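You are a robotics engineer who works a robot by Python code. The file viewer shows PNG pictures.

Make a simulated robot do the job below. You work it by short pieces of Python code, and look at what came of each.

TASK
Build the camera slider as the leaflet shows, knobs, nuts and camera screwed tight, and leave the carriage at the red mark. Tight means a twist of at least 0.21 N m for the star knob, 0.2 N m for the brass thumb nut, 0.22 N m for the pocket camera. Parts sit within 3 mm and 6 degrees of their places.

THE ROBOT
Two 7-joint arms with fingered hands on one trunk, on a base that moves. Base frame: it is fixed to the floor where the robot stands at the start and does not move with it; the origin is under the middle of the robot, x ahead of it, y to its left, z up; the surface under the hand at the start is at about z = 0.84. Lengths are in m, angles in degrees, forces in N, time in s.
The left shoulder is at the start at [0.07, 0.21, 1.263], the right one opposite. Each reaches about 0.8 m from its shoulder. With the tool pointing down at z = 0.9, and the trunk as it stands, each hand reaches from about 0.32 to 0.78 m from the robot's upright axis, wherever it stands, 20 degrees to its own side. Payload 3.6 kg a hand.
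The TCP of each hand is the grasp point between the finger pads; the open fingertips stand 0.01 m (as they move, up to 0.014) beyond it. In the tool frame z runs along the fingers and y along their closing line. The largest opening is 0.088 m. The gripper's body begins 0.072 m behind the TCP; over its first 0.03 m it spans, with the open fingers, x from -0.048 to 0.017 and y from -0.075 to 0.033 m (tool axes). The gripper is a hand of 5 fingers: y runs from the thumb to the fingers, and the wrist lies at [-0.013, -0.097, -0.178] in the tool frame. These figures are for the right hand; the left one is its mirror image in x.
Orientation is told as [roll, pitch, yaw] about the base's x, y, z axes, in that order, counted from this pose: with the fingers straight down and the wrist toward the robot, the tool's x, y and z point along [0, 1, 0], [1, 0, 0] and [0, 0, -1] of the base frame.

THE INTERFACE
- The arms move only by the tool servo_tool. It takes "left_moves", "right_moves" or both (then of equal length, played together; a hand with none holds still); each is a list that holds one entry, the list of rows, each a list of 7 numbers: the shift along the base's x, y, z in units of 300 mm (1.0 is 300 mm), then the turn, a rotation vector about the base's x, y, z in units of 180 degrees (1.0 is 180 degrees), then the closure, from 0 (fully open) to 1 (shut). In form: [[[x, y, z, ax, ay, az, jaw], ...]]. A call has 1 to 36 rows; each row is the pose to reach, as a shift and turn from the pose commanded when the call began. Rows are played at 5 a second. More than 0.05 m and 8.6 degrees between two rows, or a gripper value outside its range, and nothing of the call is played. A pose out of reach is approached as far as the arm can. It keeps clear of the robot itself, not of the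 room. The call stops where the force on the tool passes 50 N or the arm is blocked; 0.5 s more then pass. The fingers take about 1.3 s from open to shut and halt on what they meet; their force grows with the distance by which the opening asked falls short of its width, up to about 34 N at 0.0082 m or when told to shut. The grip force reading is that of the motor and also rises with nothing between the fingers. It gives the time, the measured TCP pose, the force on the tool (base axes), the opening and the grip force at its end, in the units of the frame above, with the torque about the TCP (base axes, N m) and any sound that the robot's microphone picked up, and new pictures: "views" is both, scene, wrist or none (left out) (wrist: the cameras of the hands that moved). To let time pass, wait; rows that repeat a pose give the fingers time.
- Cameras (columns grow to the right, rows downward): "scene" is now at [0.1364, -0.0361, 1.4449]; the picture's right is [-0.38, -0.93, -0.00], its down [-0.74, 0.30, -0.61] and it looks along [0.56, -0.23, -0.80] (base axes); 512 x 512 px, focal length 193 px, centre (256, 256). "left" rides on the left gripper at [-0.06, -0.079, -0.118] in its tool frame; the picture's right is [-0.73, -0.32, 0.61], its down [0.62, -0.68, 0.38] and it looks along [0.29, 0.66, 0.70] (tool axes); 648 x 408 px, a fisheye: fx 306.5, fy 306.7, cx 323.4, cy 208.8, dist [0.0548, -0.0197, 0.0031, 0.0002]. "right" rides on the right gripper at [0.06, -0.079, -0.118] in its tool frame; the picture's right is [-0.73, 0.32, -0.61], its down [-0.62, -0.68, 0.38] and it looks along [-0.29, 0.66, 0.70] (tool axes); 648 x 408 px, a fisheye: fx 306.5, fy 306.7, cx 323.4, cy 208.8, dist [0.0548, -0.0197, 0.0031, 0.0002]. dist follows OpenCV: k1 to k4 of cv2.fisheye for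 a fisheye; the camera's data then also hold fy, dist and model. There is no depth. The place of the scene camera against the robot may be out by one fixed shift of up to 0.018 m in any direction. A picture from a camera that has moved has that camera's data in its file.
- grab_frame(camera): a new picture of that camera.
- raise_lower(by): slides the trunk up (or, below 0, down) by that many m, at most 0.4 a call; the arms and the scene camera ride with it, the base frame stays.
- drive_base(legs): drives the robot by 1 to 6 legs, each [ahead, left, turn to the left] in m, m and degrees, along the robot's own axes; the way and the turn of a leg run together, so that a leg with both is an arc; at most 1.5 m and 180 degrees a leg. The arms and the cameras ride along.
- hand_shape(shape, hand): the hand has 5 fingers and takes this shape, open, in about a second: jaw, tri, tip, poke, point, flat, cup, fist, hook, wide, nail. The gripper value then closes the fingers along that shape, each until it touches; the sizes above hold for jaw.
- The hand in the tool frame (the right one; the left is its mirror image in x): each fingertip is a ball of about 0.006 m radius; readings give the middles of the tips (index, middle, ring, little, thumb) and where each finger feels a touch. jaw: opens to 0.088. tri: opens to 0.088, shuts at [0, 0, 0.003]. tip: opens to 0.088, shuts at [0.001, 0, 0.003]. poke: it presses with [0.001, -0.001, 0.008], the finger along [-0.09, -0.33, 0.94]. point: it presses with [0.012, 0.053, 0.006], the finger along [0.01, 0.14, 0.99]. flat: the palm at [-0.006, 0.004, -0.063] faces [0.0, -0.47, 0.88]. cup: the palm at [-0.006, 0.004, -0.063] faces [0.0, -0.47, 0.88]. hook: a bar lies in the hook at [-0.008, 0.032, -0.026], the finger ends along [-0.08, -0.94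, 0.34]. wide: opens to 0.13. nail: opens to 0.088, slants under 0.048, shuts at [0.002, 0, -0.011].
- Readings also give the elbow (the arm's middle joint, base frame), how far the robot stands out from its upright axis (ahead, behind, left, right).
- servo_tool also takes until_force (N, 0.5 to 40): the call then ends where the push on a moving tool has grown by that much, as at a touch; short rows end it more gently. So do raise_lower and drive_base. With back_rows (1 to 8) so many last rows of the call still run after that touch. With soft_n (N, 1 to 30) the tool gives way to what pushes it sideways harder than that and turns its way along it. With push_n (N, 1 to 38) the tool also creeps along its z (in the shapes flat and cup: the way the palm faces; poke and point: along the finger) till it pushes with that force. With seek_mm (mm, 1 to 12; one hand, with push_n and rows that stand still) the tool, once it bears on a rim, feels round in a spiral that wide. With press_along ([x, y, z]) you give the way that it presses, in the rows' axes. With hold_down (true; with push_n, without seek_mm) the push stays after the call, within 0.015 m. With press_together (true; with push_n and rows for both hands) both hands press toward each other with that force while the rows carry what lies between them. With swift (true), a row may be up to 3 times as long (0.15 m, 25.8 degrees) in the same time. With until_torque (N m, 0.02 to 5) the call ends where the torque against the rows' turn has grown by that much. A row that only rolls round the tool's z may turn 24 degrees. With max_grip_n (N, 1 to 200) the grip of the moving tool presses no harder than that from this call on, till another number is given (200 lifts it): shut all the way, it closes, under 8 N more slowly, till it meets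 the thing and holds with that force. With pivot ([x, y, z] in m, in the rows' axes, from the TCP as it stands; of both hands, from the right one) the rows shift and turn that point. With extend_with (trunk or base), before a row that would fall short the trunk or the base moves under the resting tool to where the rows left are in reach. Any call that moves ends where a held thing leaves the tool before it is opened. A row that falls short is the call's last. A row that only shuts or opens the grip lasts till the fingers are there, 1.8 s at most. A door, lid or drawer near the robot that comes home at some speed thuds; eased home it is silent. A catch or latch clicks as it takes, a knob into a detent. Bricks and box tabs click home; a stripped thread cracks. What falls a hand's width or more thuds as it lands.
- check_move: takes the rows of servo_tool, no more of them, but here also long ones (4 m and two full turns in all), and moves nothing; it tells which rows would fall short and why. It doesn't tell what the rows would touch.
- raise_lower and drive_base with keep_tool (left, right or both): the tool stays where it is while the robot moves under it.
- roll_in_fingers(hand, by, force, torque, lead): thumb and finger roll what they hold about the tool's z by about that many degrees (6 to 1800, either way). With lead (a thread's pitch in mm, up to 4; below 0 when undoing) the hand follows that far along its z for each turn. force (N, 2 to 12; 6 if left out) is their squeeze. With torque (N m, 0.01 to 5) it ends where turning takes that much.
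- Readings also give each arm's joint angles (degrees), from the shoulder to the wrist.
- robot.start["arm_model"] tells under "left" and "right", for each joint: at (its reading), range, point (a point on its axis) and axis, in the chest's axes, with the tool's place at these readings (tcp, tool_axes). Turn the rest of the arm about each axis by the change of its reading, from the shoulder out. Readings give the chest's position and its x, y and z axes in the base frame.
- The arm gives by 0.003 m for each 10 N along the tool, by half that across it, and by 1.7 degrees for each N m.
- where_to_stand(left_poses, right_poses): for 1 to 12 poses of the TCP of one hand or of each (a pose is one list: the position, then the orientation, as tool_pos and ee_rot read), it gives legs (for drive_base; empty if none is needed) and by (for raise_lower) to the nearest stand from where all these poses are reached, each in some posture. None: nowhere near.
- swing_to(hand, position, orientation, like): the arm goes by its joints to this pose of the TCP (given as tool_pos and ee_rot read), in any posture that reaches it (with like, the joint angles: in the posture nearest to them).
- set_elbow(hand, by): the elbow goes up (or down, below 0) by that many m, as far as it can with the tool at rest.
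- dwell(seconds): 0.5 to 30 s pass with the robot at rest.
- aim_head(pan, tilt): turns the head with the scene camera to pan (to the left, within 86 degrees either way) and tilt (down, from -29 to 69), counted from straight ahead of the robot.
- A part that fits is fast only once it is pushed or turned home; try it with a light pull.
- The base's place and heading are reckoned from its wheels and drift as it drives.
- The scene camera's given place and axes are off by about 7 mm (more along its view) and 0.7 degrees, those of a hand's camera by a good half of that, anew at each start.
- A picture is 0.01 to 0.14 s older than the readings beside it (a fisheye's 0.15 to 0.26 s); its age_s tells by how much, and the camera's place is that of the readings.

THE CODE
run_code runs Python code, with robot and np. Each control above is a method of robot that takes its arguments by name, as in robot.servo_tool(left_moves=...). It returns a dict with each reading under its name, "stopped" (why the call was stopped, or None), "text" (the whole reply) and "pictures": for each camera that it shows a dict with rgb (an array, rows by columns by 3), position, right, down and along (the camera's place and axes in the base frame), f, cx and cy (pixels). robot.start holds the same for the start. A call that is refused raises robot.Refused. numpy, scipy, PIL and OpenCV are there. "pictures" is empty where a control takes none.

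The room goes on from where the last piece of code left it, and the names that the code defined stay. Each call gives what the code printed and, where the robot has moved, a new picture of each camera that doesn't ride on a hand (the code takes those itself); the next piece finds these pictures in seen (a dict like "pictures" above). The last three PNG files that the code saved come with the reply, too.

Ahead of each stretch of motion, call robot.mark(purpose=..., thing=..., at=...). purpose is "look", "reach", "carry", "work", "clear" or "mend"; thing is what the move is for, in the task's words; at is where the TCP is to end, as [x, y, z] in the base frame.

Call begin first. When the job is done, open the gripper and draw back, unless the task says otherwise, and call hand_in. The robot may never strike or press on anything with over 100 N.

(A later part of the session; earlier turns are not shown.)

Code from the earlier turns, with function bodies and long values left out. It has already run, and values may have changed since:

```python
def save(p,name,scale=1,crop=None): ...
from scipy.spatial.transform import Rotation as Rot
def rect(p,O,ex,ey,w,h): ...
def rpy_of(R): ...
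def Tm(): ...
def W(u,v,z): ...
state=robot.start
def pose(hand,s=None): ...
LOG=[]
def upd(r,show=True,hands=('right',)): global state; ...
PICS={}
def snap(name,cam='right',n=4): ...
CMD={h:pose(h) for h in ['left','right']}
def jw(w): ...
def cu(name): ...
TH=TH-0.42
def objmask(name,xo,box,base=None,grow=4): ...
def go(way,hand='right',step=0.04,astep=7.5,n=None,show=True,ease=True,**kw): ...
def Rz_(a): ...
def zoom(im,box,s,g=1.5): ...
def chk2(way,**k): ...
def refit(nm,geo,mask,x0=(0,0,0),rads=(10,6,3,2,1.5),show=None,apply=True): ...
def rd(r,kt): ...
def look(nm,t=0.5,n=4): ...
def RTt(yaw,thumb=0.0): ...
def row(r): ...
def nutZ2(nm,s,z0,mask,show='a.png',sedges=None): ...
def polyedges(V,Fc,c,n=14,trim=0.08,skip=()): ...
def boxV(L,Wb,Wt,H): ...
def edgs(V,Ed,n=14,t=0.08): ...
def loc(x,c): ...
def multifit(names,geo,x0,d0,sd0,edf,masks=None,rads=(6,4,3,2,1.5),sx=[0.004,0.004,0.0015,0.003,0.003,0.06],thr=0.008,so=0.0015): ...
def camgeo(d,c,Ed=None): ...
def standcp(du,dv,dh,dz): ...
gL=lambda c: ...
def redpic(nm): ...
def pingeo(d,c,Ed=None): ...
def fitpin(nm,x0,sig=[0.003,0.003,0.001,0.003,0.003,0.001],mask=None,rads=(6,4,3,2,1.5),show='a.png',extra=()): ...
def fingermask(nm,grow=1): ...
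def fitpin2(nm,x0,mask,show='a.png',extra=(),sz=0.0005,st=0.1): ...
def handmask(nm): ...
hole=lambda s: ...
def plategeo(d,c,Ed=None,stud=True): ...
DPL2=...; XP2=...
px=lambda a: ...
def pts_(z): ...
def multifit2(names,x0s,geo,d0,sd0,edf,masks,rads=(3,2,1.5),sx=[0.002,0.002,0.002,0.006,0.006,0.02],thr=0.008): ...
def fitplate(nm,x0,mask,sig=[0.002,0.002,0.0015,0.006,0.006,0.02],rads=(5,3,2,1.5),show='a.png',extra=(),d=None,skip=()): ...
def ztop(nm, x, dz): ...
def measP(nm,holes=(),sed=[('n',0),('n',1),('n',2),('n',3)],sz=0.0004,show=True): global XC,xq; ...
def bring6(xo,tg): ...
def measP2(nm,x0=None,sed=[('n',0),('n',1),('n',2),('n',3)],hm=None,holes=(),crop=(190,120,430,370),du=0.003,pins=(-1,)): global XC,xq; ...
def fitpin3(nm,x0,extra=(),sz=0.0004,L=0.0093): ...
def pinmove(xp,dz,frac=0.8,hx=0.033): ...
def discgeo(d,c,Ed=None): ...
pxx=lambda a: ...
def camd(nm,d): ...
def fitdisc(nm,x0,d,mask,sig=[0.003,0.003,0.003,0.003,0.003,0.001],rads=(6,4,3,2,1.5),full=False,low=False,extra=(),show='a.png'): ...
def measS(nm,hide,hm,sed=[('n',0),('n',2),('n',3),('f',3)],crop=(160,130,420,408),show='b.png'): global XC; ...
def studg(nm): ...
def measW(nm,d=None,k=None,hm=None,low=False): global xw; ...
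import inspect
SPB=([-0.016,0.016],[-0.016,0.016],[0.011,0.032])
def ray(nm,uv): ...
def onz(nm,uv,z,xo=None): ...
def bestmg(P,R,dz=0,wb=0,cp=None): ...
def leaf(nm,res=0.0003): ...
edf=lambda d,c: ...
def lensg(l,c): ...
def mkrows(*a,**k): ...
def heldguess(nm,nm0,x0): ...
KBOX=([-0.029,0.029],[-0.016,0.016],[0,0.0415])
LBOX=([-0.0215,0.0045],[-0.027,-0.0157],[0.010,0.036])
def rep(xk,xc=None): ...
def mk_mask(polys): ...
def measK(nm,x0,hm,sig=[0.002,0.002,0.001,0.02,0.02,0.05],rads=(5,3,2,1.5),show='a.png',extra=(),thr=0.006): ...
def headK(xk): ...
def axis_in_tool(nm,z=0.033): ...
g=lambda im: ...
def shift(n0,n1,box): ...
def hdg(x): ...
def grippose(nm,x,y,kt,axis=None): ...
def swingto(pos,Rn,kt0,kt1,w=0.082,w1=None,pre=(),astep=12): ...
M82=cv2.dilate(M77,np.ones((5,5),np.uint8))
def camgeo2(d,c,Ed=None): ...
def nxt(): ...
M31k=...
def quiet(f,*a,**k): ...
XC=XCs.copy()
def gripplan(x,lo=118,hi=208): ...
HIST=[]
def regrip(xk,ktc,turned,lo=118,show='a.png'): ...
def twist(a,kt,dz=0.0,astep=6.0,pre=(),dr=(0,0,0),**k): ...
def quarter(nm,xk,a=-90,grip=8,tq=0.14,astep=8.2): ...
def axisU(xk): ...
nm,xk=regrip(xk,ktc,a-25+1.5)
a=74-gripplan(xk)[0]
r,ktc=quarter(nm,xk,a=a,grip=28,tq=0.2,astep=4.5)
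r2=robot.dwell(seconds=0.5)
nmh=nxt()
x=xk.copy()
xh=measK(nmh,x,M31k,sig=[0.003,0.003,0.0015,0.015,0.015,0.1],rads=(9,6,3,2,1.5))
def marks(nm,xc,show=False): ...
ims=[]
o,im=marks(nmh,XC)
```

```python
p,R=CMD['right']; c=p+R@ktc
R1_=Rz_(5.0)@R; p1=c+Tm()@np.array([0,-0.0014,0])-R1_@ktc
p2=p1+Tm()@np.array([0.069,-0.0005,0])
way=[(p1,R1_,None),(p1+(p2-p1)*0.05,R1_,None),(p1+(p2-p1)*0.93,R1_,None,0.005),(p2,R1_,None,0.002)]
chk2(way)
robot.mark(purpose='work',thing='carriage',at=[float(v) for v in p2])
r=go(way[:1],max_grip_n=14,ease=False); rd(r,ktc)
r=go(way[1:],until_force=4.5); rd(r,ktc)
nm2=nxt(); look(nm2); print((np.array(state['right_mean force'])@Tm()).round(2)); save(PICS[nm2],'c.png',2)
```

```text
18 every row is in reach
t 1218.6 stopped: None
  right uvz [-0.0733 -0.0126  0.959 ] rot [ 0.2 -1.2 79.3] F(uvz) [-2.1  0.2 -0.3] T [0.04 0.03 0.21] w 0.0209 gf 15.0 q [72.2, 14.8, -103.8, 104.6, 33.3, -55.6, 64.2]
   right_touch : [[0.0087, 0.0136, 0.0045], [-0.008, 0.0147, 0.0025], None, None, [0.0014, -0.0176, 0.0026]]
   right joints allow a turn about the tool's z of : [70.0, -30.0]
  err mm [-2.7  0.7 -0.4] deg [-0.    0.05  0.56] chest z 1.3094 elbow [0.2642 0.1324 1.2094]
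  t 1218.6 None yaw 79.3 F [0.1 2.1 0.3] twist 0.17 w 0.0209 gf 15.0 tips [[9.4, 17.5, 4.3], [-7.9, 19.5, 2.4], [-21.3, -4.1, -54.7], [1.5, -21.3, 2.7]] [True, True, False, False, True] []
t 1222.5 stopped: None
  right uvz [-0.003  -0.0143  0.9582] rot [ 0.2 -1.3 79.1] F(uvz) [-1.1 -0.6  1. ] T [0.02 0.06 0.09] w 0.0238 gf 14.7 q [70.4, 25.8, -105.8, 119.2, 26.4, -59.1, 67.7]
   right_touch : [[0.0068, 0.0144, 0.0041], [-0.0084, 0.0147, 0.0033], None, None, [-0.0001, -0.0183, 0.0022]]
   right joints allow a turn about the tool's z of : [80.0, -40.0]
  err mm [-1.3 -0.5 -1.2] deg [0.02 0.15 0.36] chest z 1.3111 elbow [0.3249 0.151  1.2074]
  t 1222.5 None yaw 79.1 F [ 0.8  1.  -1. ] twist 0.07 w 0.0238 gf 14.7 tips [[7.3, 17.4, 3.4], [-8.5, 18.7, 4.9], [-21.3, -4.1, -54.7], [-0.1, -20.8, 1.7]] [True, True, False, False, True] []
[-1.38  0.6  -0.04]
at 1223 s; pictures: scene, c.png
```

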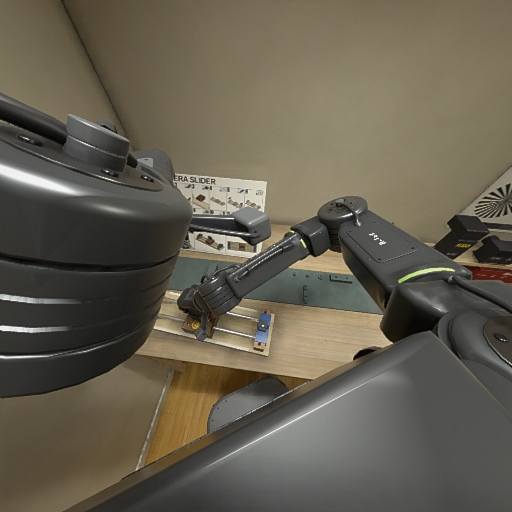

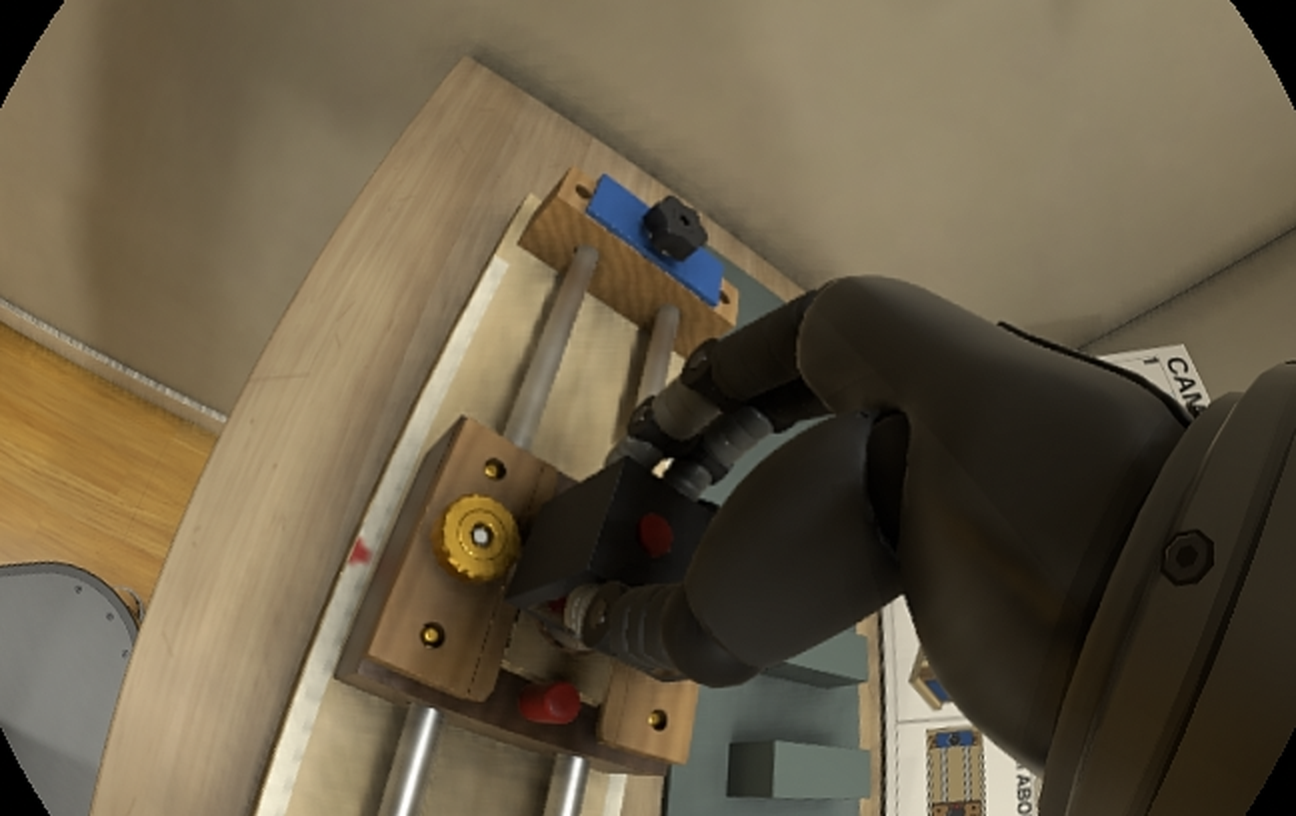

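```python
XC=XC.copy(); XC[0]+=0.0675; XC[3:5]=0
x=xh.copy(); x[0]+=0.0695; x[3:]=[0,0,np.radians(hdg(xh))]
xh2=measK(nm2,x,M31k,sig=[0.003,0.003,0.0015,0.015,0.015,0.1],rads=(8,5,3,2,1.5)); measS(nm2,[(xh2,KBOX),(xh2,LBOX),(XC,SPB)],M31k,crop=(150,180,370,408)); rep(xh2)
o,im=marks(nm2,XC); print(o)
print(DPL2,XP2)
```

```text
fit n 86 med|e| 0.18 inl 0.95
 cam [  2.22   0.54 922.89] axis lean [0.57 0.69] heading -96.0 sd [0.42 0.29 0.76] [0.25 0.37 0.25] in tool [-16.31  -2.18  35.9 ]
fit n 217 med|e| 0.22 inl 0.88
 car [ -0.93   0.81 896.92] [ 0.33 -0.08 -1.52] sd [0.05 0.06 0.18]
 socket-stud [ 4.49 -0.63] bottom over spacer -0.13 lean [0.63 1.03] heading -94.4
[[1.8, -61.6, np.float64(-0.7)], None]
[0.0517 0.039  0.0356 0.0085 0.0192 0.0015] [ 0.3227  0.4087  0.842   0.004  -0.0021  0.5872]
at 1223 s; pictures: a.png, b.png
```

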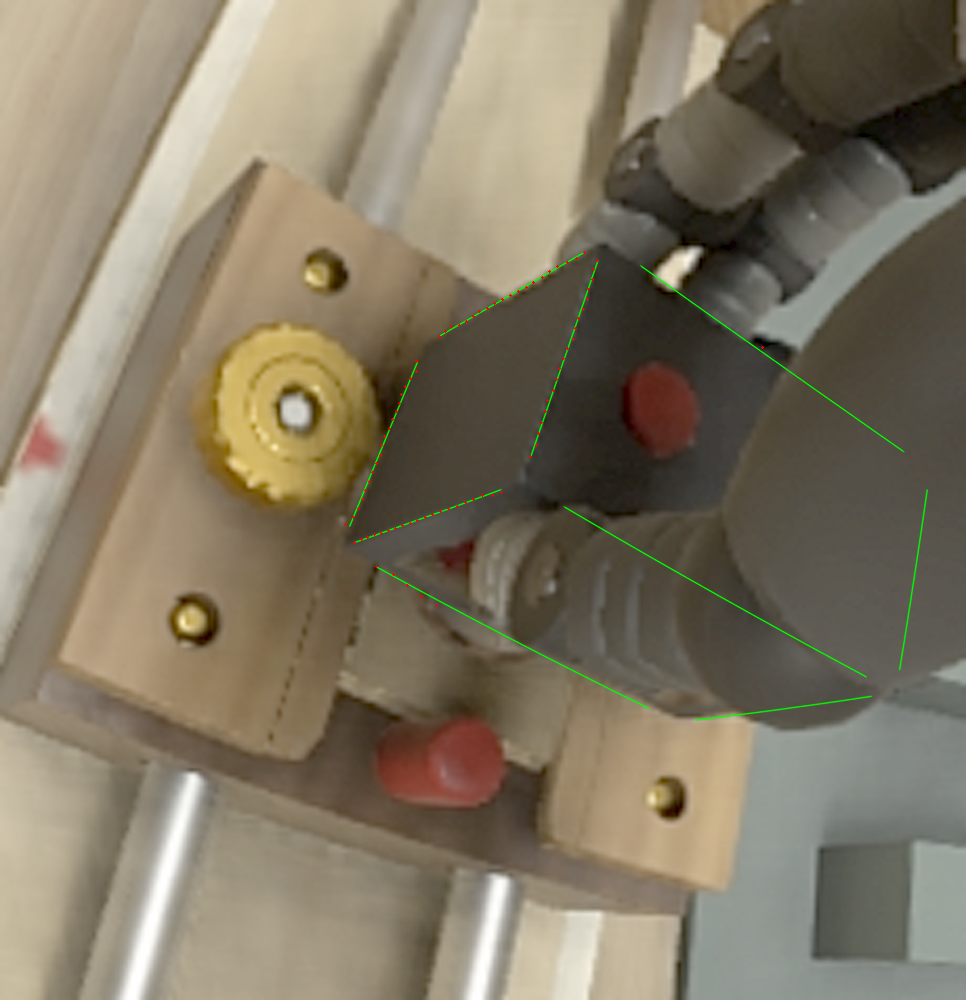

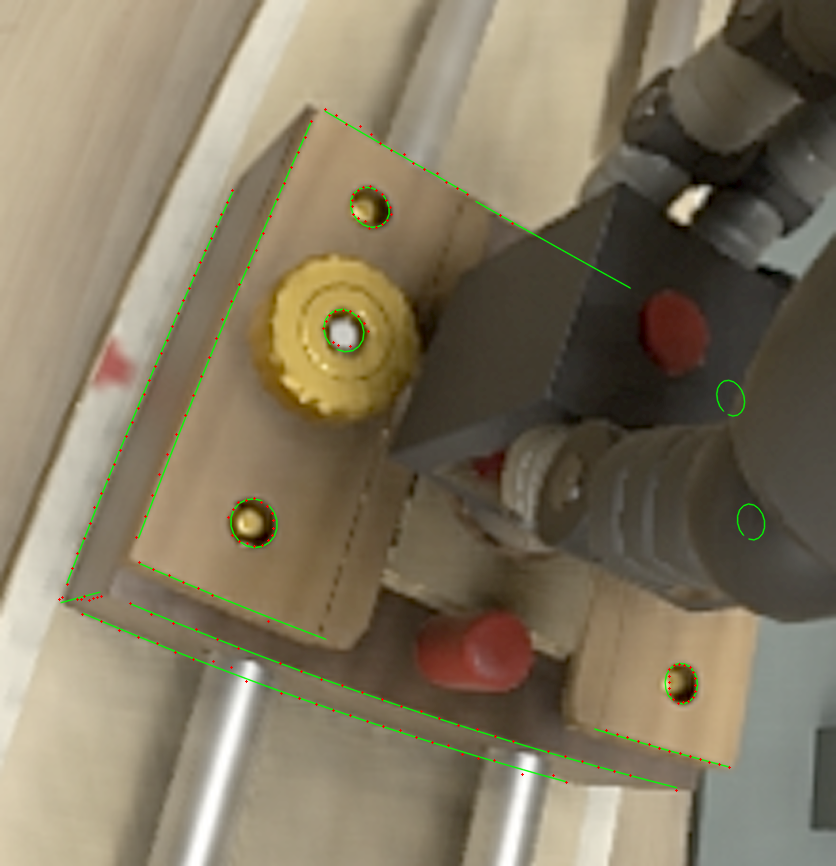

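```python
p,R=CMD['right']; p2=p+Tm()@np.array([-0.0035,0,0.0003])
robot.mark(purpose='work',thing='pocket camera',at=[float(v) for v in p2])
r=go([(p2,Rz_(1.0)@R,None,0.0012)]); rd(r,ktc)
nm3=nxt(); look(nm3); print((np.array(state['right_mean force'])@Tm()).round(2))
x=xh2.copy(); x[0]-=0.003
xh3=measK(nm3,x,M31k,sig=[0.003,0.003,0.0015,0.015,0.015,0.1],rads=(6,4,3,2,1.5),show=None); measS(nm3,[(xh3,KBOX),(xh3,LBOX),(XC,SPB)],M31k,crop=(150,180,370,408)); rep(xh3)
o,im=marks(nm3,XC); print(o)
```

```text
t 1224.9 stopped: None
  right uvz [-0.0067 -0.0149  0.9585] rot [ 0.4 -1.2 79.6] F(uvz) [2.  0.2 0. ] T [ 0.04 -0.01  0.  ] w 0.0238 gf 13.5 q [70.5, 25.2, -105.7, 118.2, 27.1, -58.4, 66.9]
   right_touch : [[0.0074, 0.0128, 0.0035], [-0.0092, 0.0137, 0.0031], None, None, [0.0002, -0.0176, 0.0024]]
   right joints allow a turn about the tool's z of : [30.0, -40.0]
  err mm [-1.5 -1.1 -1.2] deg [-0.2   0.09 -0.14] chest z 1.3102 elbow [0.3165 0.151  1.2084]
  t 1224.9 None yaw 79.6 F [-0.5 -2.  -0. ] twist 0.03 w 0.0238 gf 13.5 tips [[6.6, 17.0, 3.0], [-8.3, 18.3, 2.8], [-21.3, -4.1, -54.7], [0.4, -21.9, 2.4]] [True, True, False, False, True] []
[1.85 0.06 1.04]
fit n 92 med|e| 0.18 inl 0.93
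 cam [ -0.25   0.57 923.22] axis lean [-0.33  0.3 ] heading -96.0 sd [0.18 0.18 0.48] [0.23 0.34 0.14] in tool [-16.82  -3.7   35.55]
fit n 221 med|e| 0.21 inl 0.90
 car [ -1.41   0.54 897.92] [ 0.49 -0.23 -1.48] sd [0.05 0.06 0.18]
 socket-stud [ 2.56 -0.33] bottom over spacer -0.80 lean [-0.12  0.78] heading -94.5
[[2.1, -61.5, np.float64(-0.9)], None]
at 1225 s; pictures: scene, b.png
```

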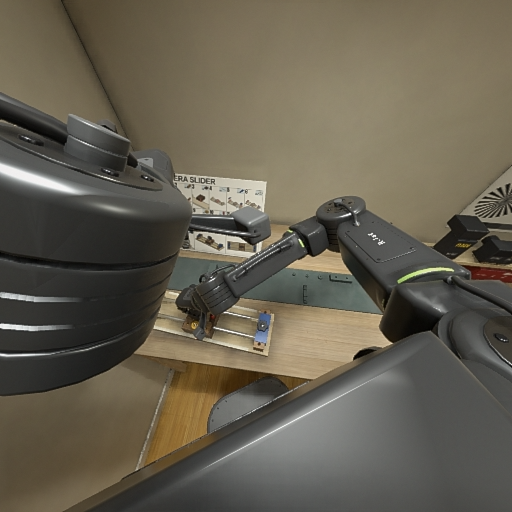

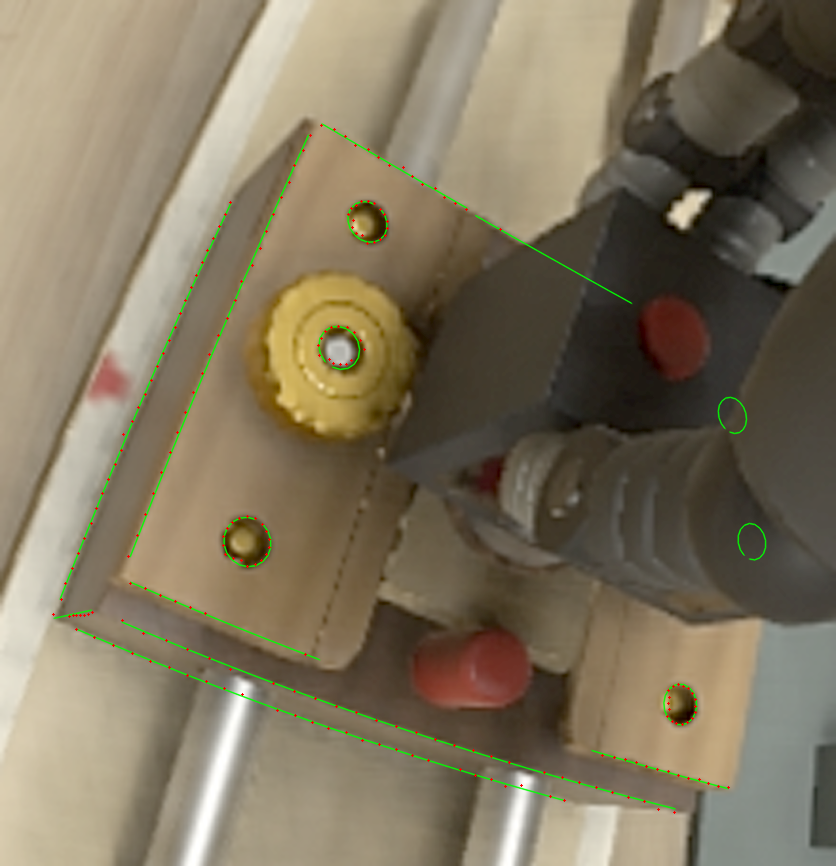

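```python
p,R=CMD['right']; p1=p+Tm()@np.array([0.0006,0,0]); pe=W(0.015,-0.012,1.03)
way=[(p1,R,jw(0.056)),(p1+[0,0,0.02],R,jw(0.07),0.01),(pe,RTt(82,1.5),0.0,0.025)]
chk2(way)
robot.mark(purpose='clear',thing='pocket camera',at=[float(v) for v in pe])
r=go(way,max_grip_n=200)
nm4=nxt(); look(nm4); save(PICS[nm4],'c.png',2)
```

```text
6 every row is in reach
t 1228.5 stopped: None
  right uvz [ 0.0139 -0.0133  1.0295] rot [-0.1 -1.7 82.2] F(uvz) [-0.5 -0.   0.1] T [ 0.02 -0.02  0.01] w 0.0871 gf 0.0 q [79.7, 30.1, -103.1, 128.5, 36.5, -61.1, 64.8]
   right joints allow a turn about the tool's z of : [50.0, -40.0]
  err mm [-1.1 -1.3 -0.5] deg [0.13 0.18 0.19] chest z 1.3114 elbow [0.3403 0.1672 1.2558]
at 1229 s; pictures: scene, c.png
```

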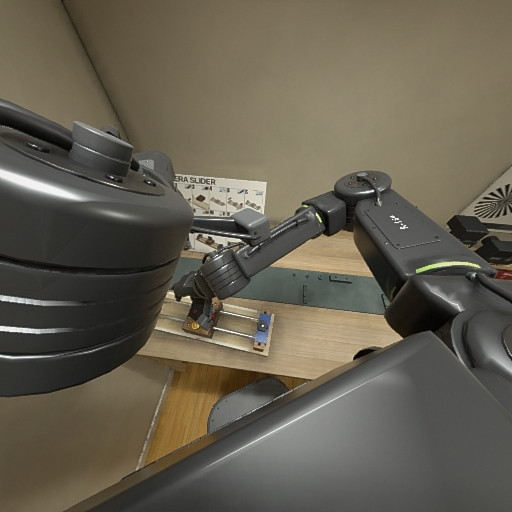

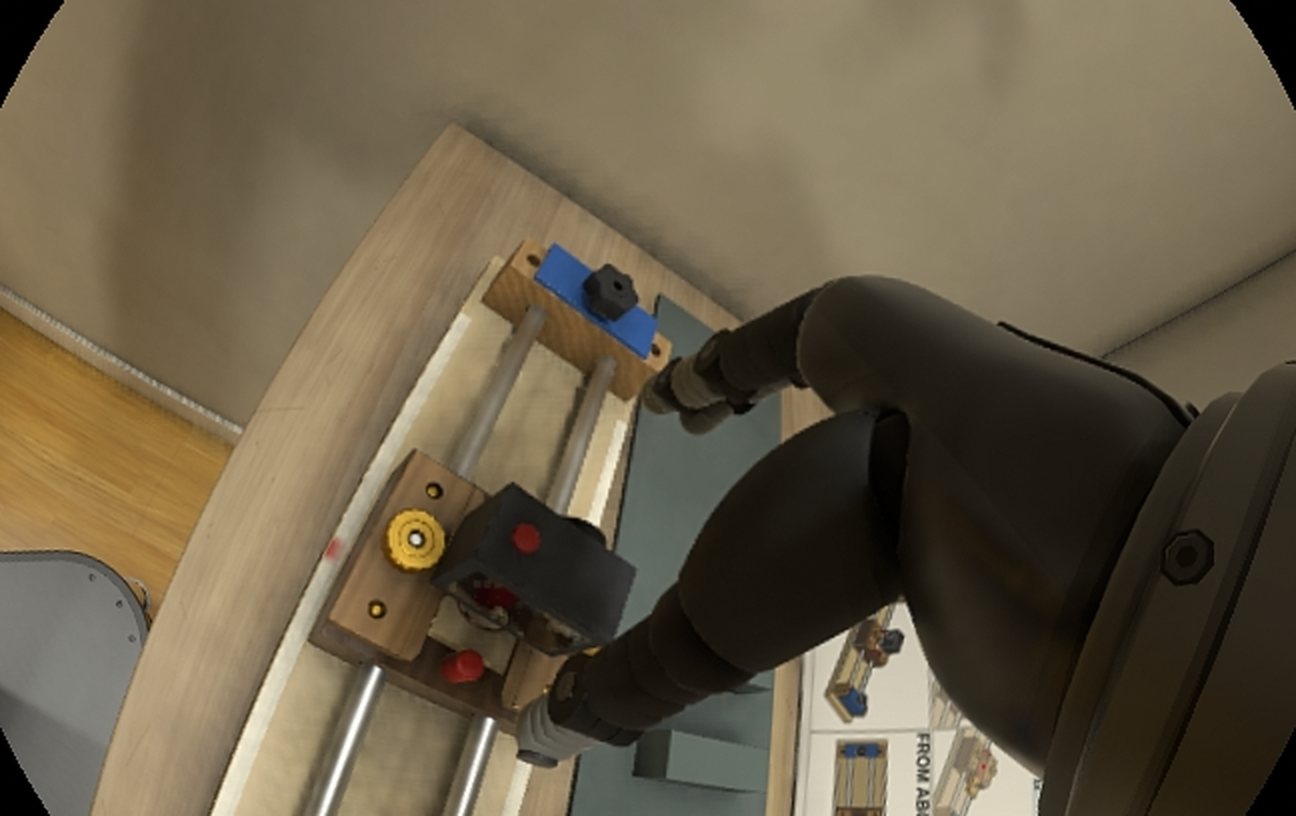

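```python
x=xh3.copy(); x[3:]=[0,0,np.radians(hdg(xh3))]
xf_=measK(nm4,x,M82,sig=[0.003,0.003,0.0015,0.015,0.015,0.1],rads=(6,4,3,2,1.5)); measS(nm4,[(xf_,KBOX),(xf_,LBOX),(XC,SPB)],M82,crop=(130,190,350,408)); rep(xf_)
o,im=marks(nm4,XC); print(o)
snap('Lfin',cam='left'); save(PICS['Lfin'],'c.png',2)
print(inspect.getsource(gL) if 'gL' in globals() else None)
```

```text
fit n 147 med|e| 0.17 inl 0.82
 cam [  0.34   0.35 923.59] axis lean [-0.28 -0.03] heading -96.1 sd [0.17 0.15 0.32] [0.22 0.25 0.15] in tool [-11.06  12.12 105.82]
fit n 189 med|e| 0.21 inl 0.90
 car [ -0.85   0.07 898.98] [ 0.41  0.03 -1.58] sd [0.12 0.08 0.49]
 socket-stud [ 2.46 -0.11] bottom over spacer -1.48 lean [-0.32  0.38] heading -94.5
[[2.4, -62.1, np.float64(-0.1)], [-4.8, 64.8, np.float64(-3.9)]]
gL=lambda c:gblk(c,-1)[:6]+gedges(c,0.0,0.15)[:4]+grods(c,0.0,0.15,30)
at 1229 s; pictures: a.png, b.png, c.png
```

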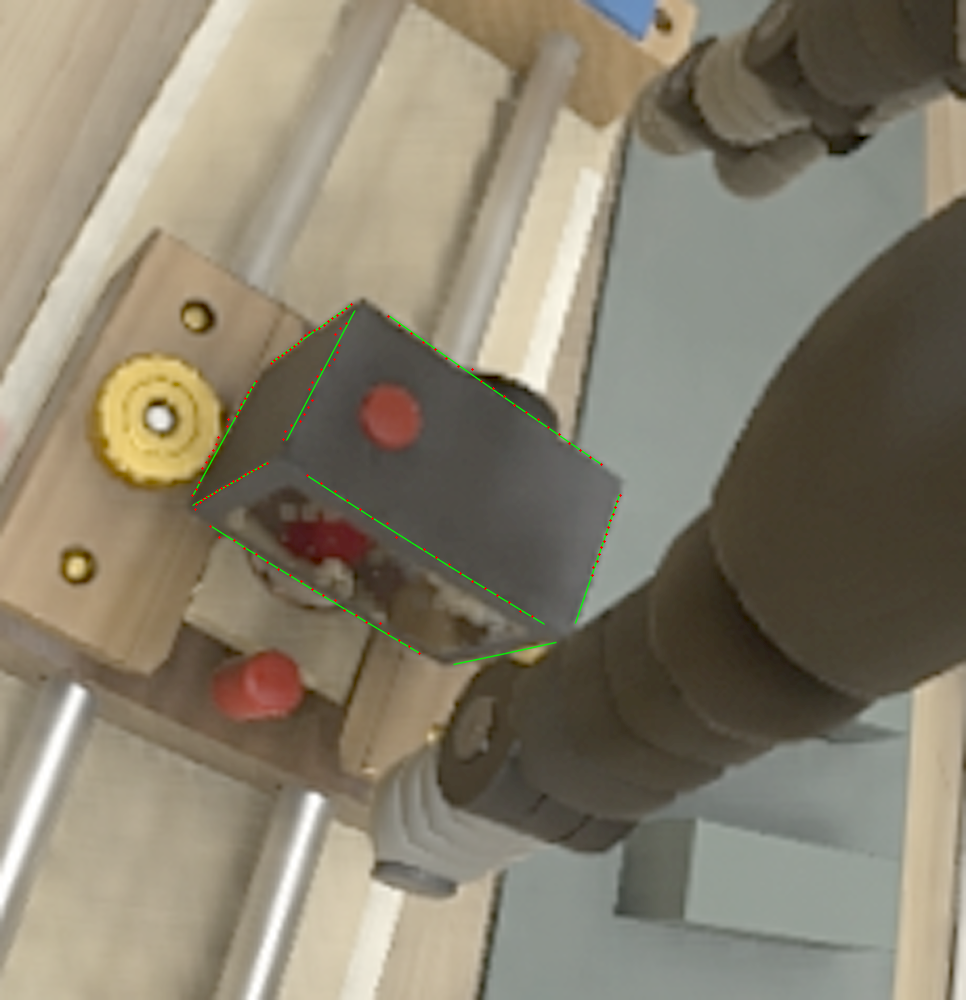

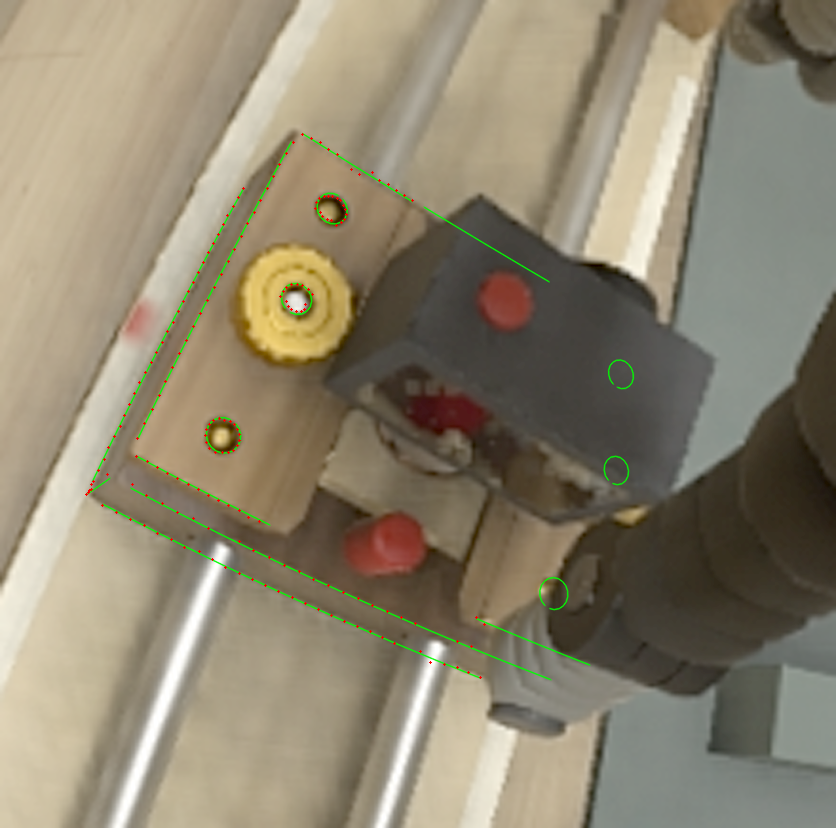

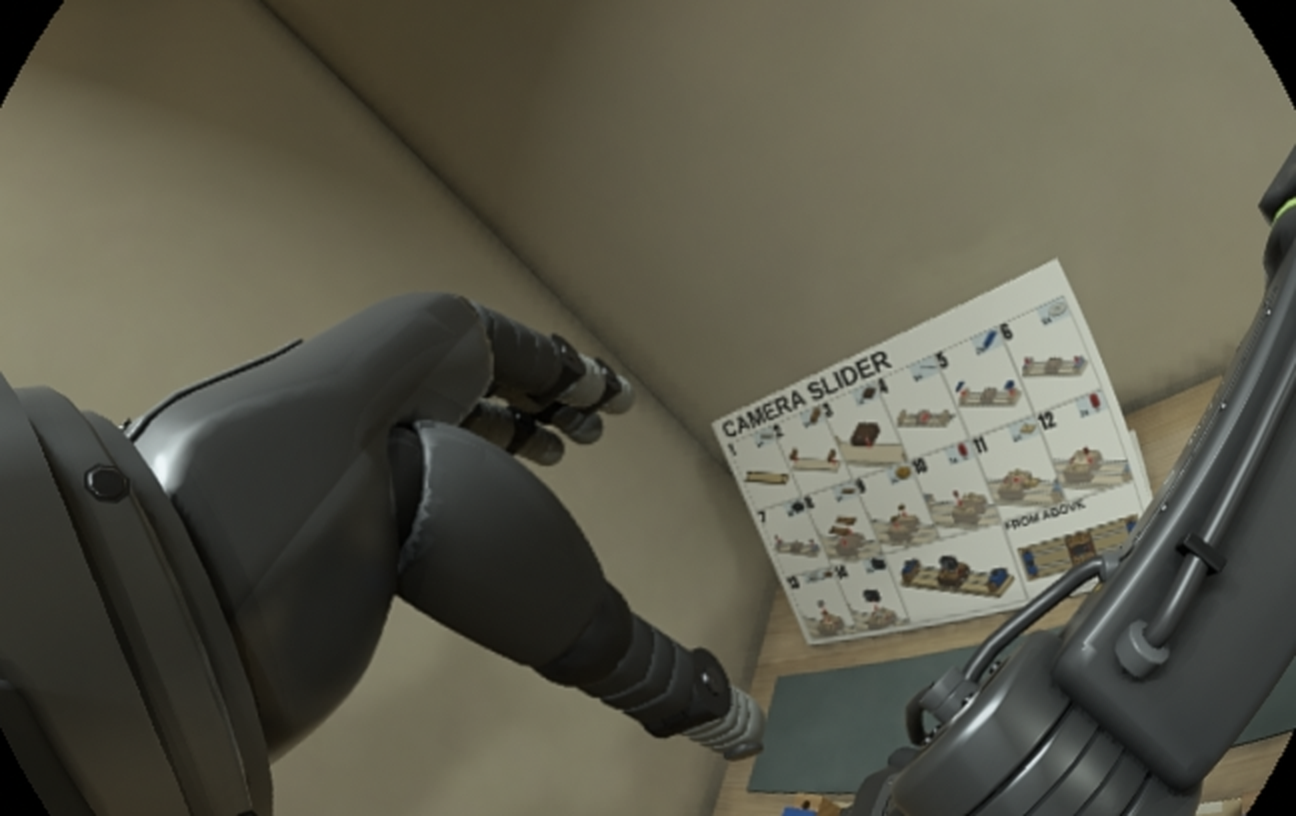

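```python
Mx=M82
for xo,box in [(xf_,KBOX),(xf_,LBOX),(XC,([-0.047,0.047],[-0.057,0.057],[-0.037,0.022]))]: Mx=objmask(nm4,xo,box,Mx,2)
xb=refit(nm4,gL,Mx,x0=(-0.001,0,-0.2),rads=(6,4,3,2,1.5),show='b.png',apply=False)
pe=W(0.19,0.0,1.07); way=[(W(0.07,-0.008,1.055),RTt(76,1.5),None),(pe,RTt(62,1.5),None)]
r=chk2(way)
if 'every row' in r['text']:
    robot.mark(purpose='clear',thing='camera slider',at=[float(v) for v in pe])
    r=go(way); nm5=nxt(); look(nm5); save(PICS[nm5],'c.png',2)
    snap('Sfin',cam='scene'); save(zoom(PICS['Sfin']['rgb'],(140,270,290,370),8,1.2),'a.png')
```

```text
fit n 207 med|e| 0.21 inl 0.87
 board [0.2 0.1] -0.43 cam z -1.9 [-0.08  0.01] sd [1.33 0.51]
6 right hand would fall short: row 3, 4, 5, 6 (row 3: joint 4 at its end (1 is at the shoulder); short by 0.013 m and 1.0 degrees; the last pose is in reach with the trunk moved by -0.3 m; with extend_with the robot looks for a place from which the rows are in r
at 1229 s; pictures: scene, b.png
```

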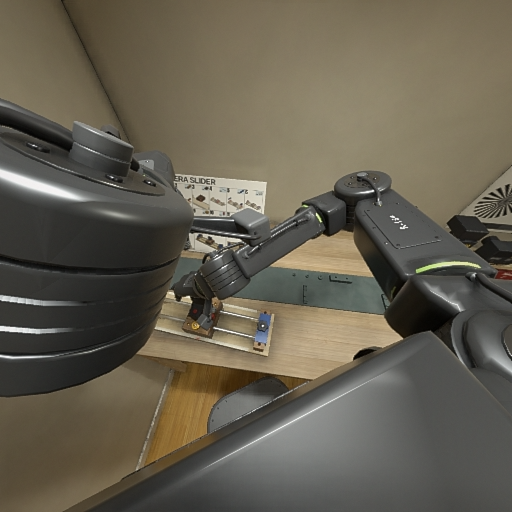

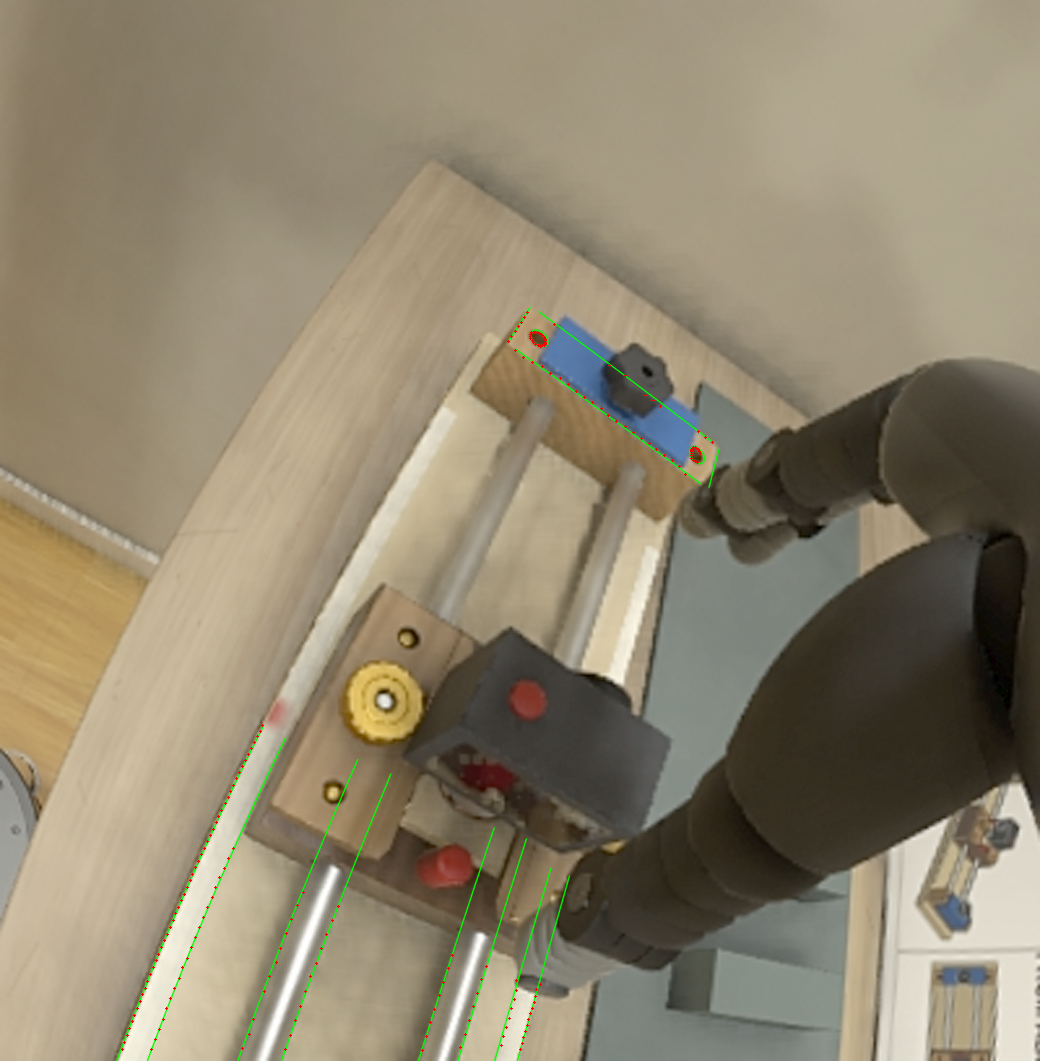

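```python
pe=W(0.21,0.11,1.05); way=[(W(0.07,0.02,1.045),RTt(77,1.5),None),(pe,RTt(64,1.5),None)]
r=chk2(way)
if 'every row' in r['text']:
    robot.mark(purpose='clear',thing='camera slider',at=[float(v) for v in pe])
    r=go(way); nm5=nxt(); look(nm5); save(PICS[nm5],'c.png',2)
    snap('Sfin',cam='scene'); save(zoom(PICS['Sfin']['rgb'],(140,270,290,370),8,1.2),'a.png')
```

```text
7 right hand would fall short: row 6, 7 (row 6: joint 4 at its end (1 is at the shoulder); short by 0.022 m and 2.0 degrees; the last pose is in reach with the trunk moved by 0.05 m; with extend_with the robot looks for a place from which the rows are in reach)
at 1229 s; pictures: scene
```

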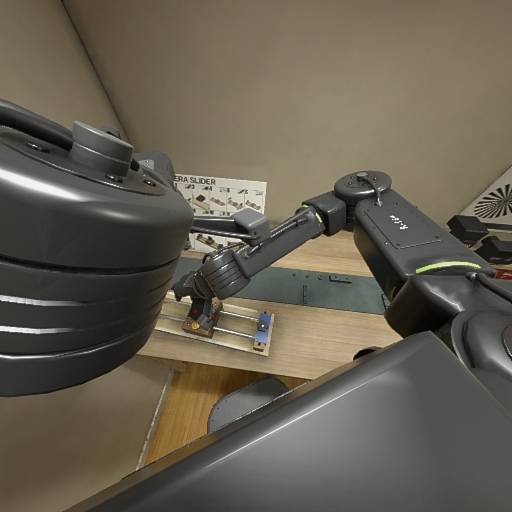

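```python
pe=W(0.24,0.17,1.03); way=[(W(0.07,0.035,1.035),RTt(78,1.5),None),(pe,RTt(66,1.5),None)]
r=chk2(way)
if 'every row' in r['text']:
    robot.mark(purpose='clear',thing='camera slider',at=[float(v) for v in pe])
    r=go(way); nm5=nxt(); look(nm5); save(PICS[nm5],'c.png',2)
    snap('Sfin',cam='scene'); save(zoom(PICS['Sfin']['rgb'],(140,270,290,370),8,1.2),'a.png')
```

```text
8 every row is in reach
t 1232.0 stopped: None
  right uvz [0.237  0.1701 1.029 ] rot [ 0.2 -1.8 66.3] F(uvz) [1.  0.6 0.4] T [0.   0.   0.02] w 0.0871 gf 0.1 q [83.3, 85.3, -107.2, 132.4, 54.4, -37.1, 29.2]
   right joints allow a turn about the tool's z of : [50.0, -200.0]
  err mm [-3.   0.1 -1. ] deg [-0.06  0.36  0.29] chest z 1.3133 elbow [0.6068 0.0815 1.2987]
at 1233 s; pictures: scene, c.png, a.png
```

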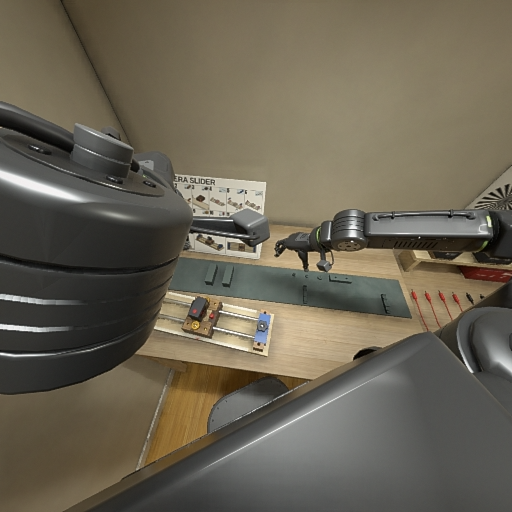

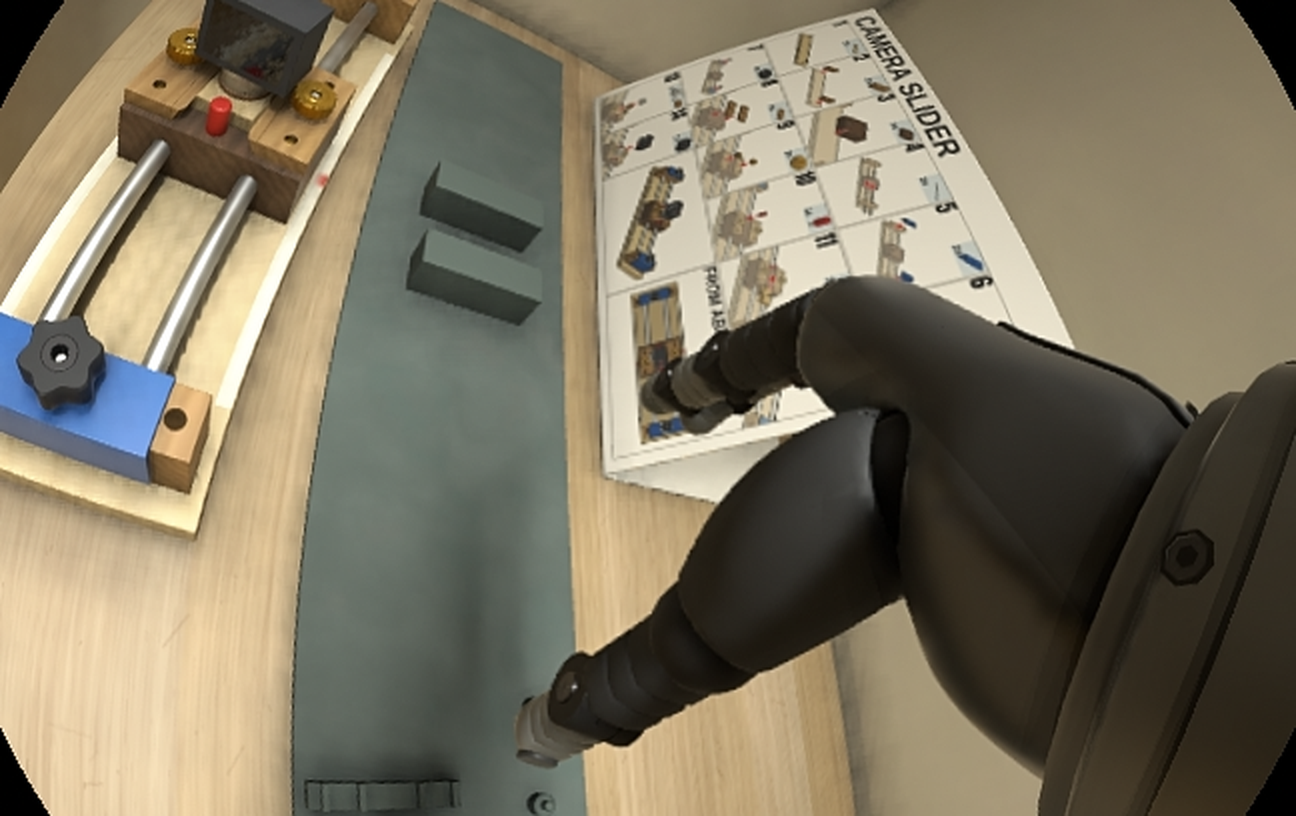

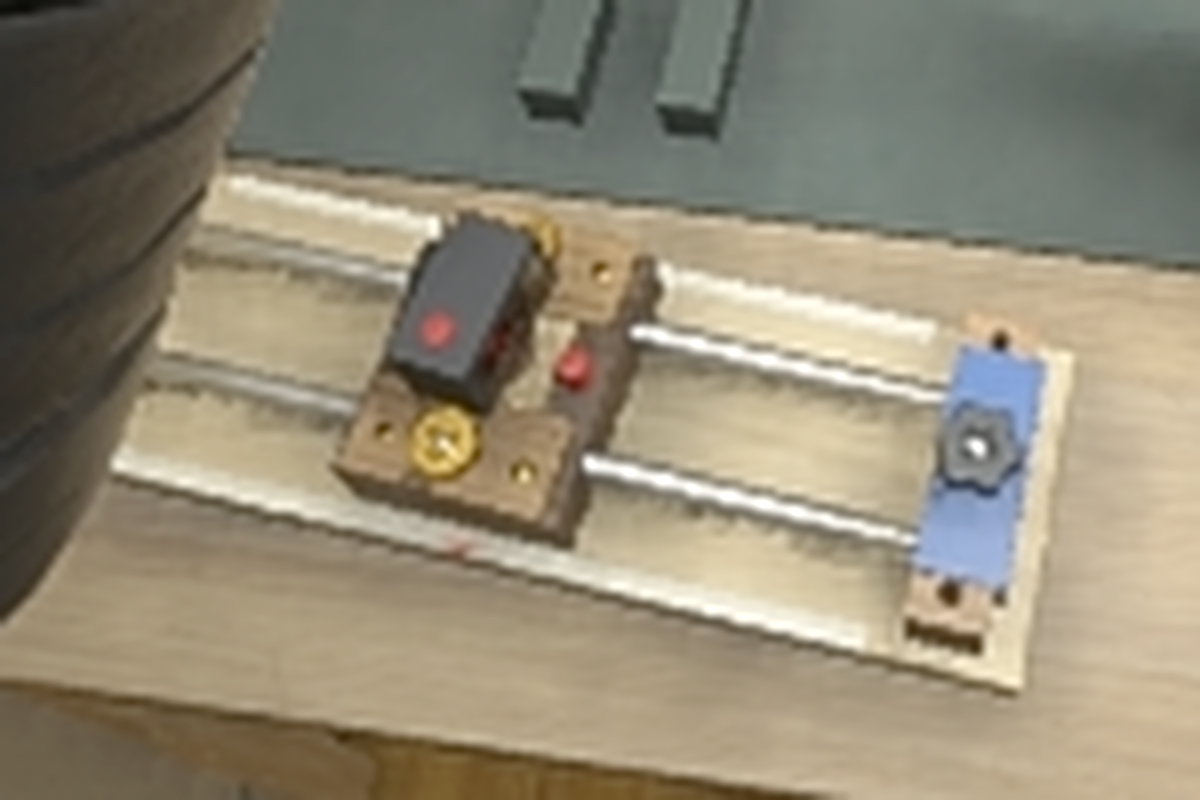

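```python
save(zoom(PICS[nm5]['rgb'],(50,0,190,125),8,1.6),'a.png')
o,im=marks(nm5,XC); print(o)
save(zoom(PICS[nm5]['rgb'],(370,0,500,150),7,1.0),'b.png')
```

```text
[[1.6, -63.2, np.float64(-1.0)], [1.5, 63.3, np.float64(2.4)]]
at 1233 s; pictures: a.png, b.png
```

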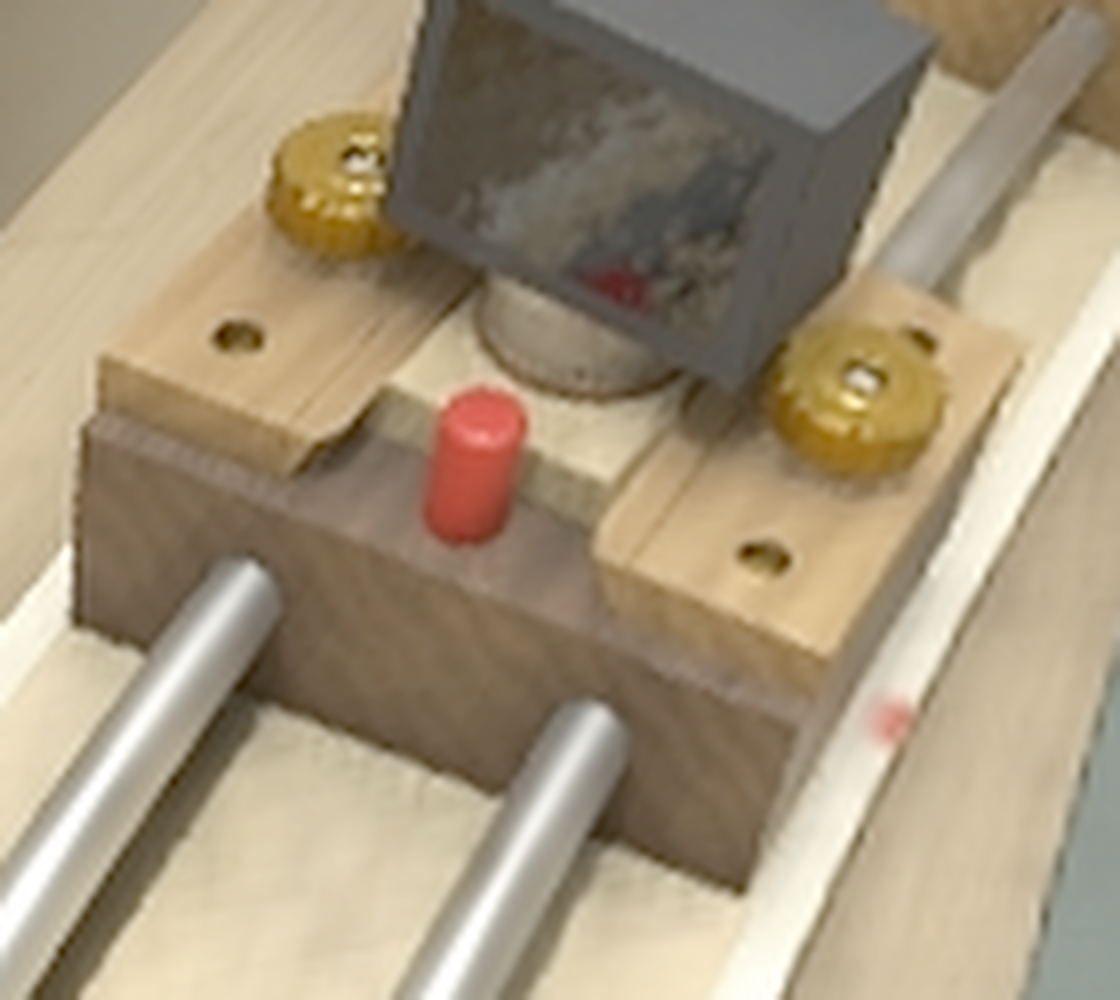

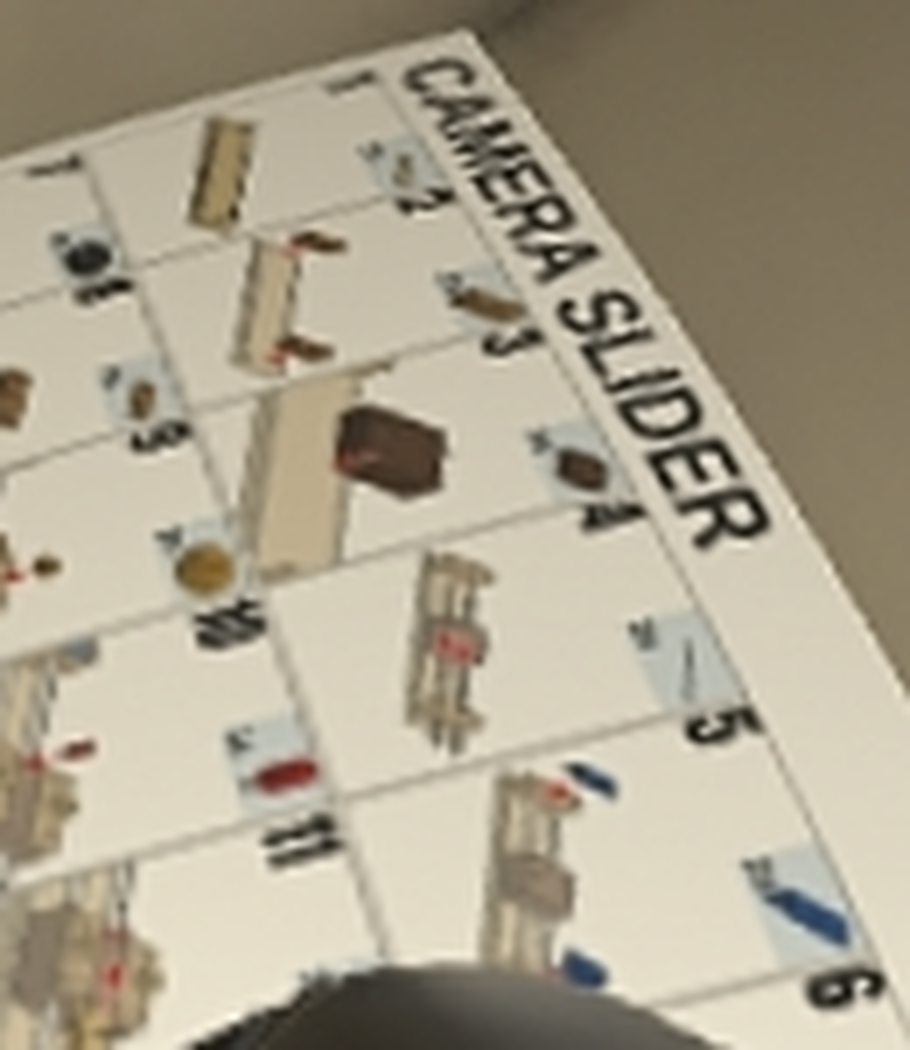

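Request:
hand_in()

```text
Handed in.
```

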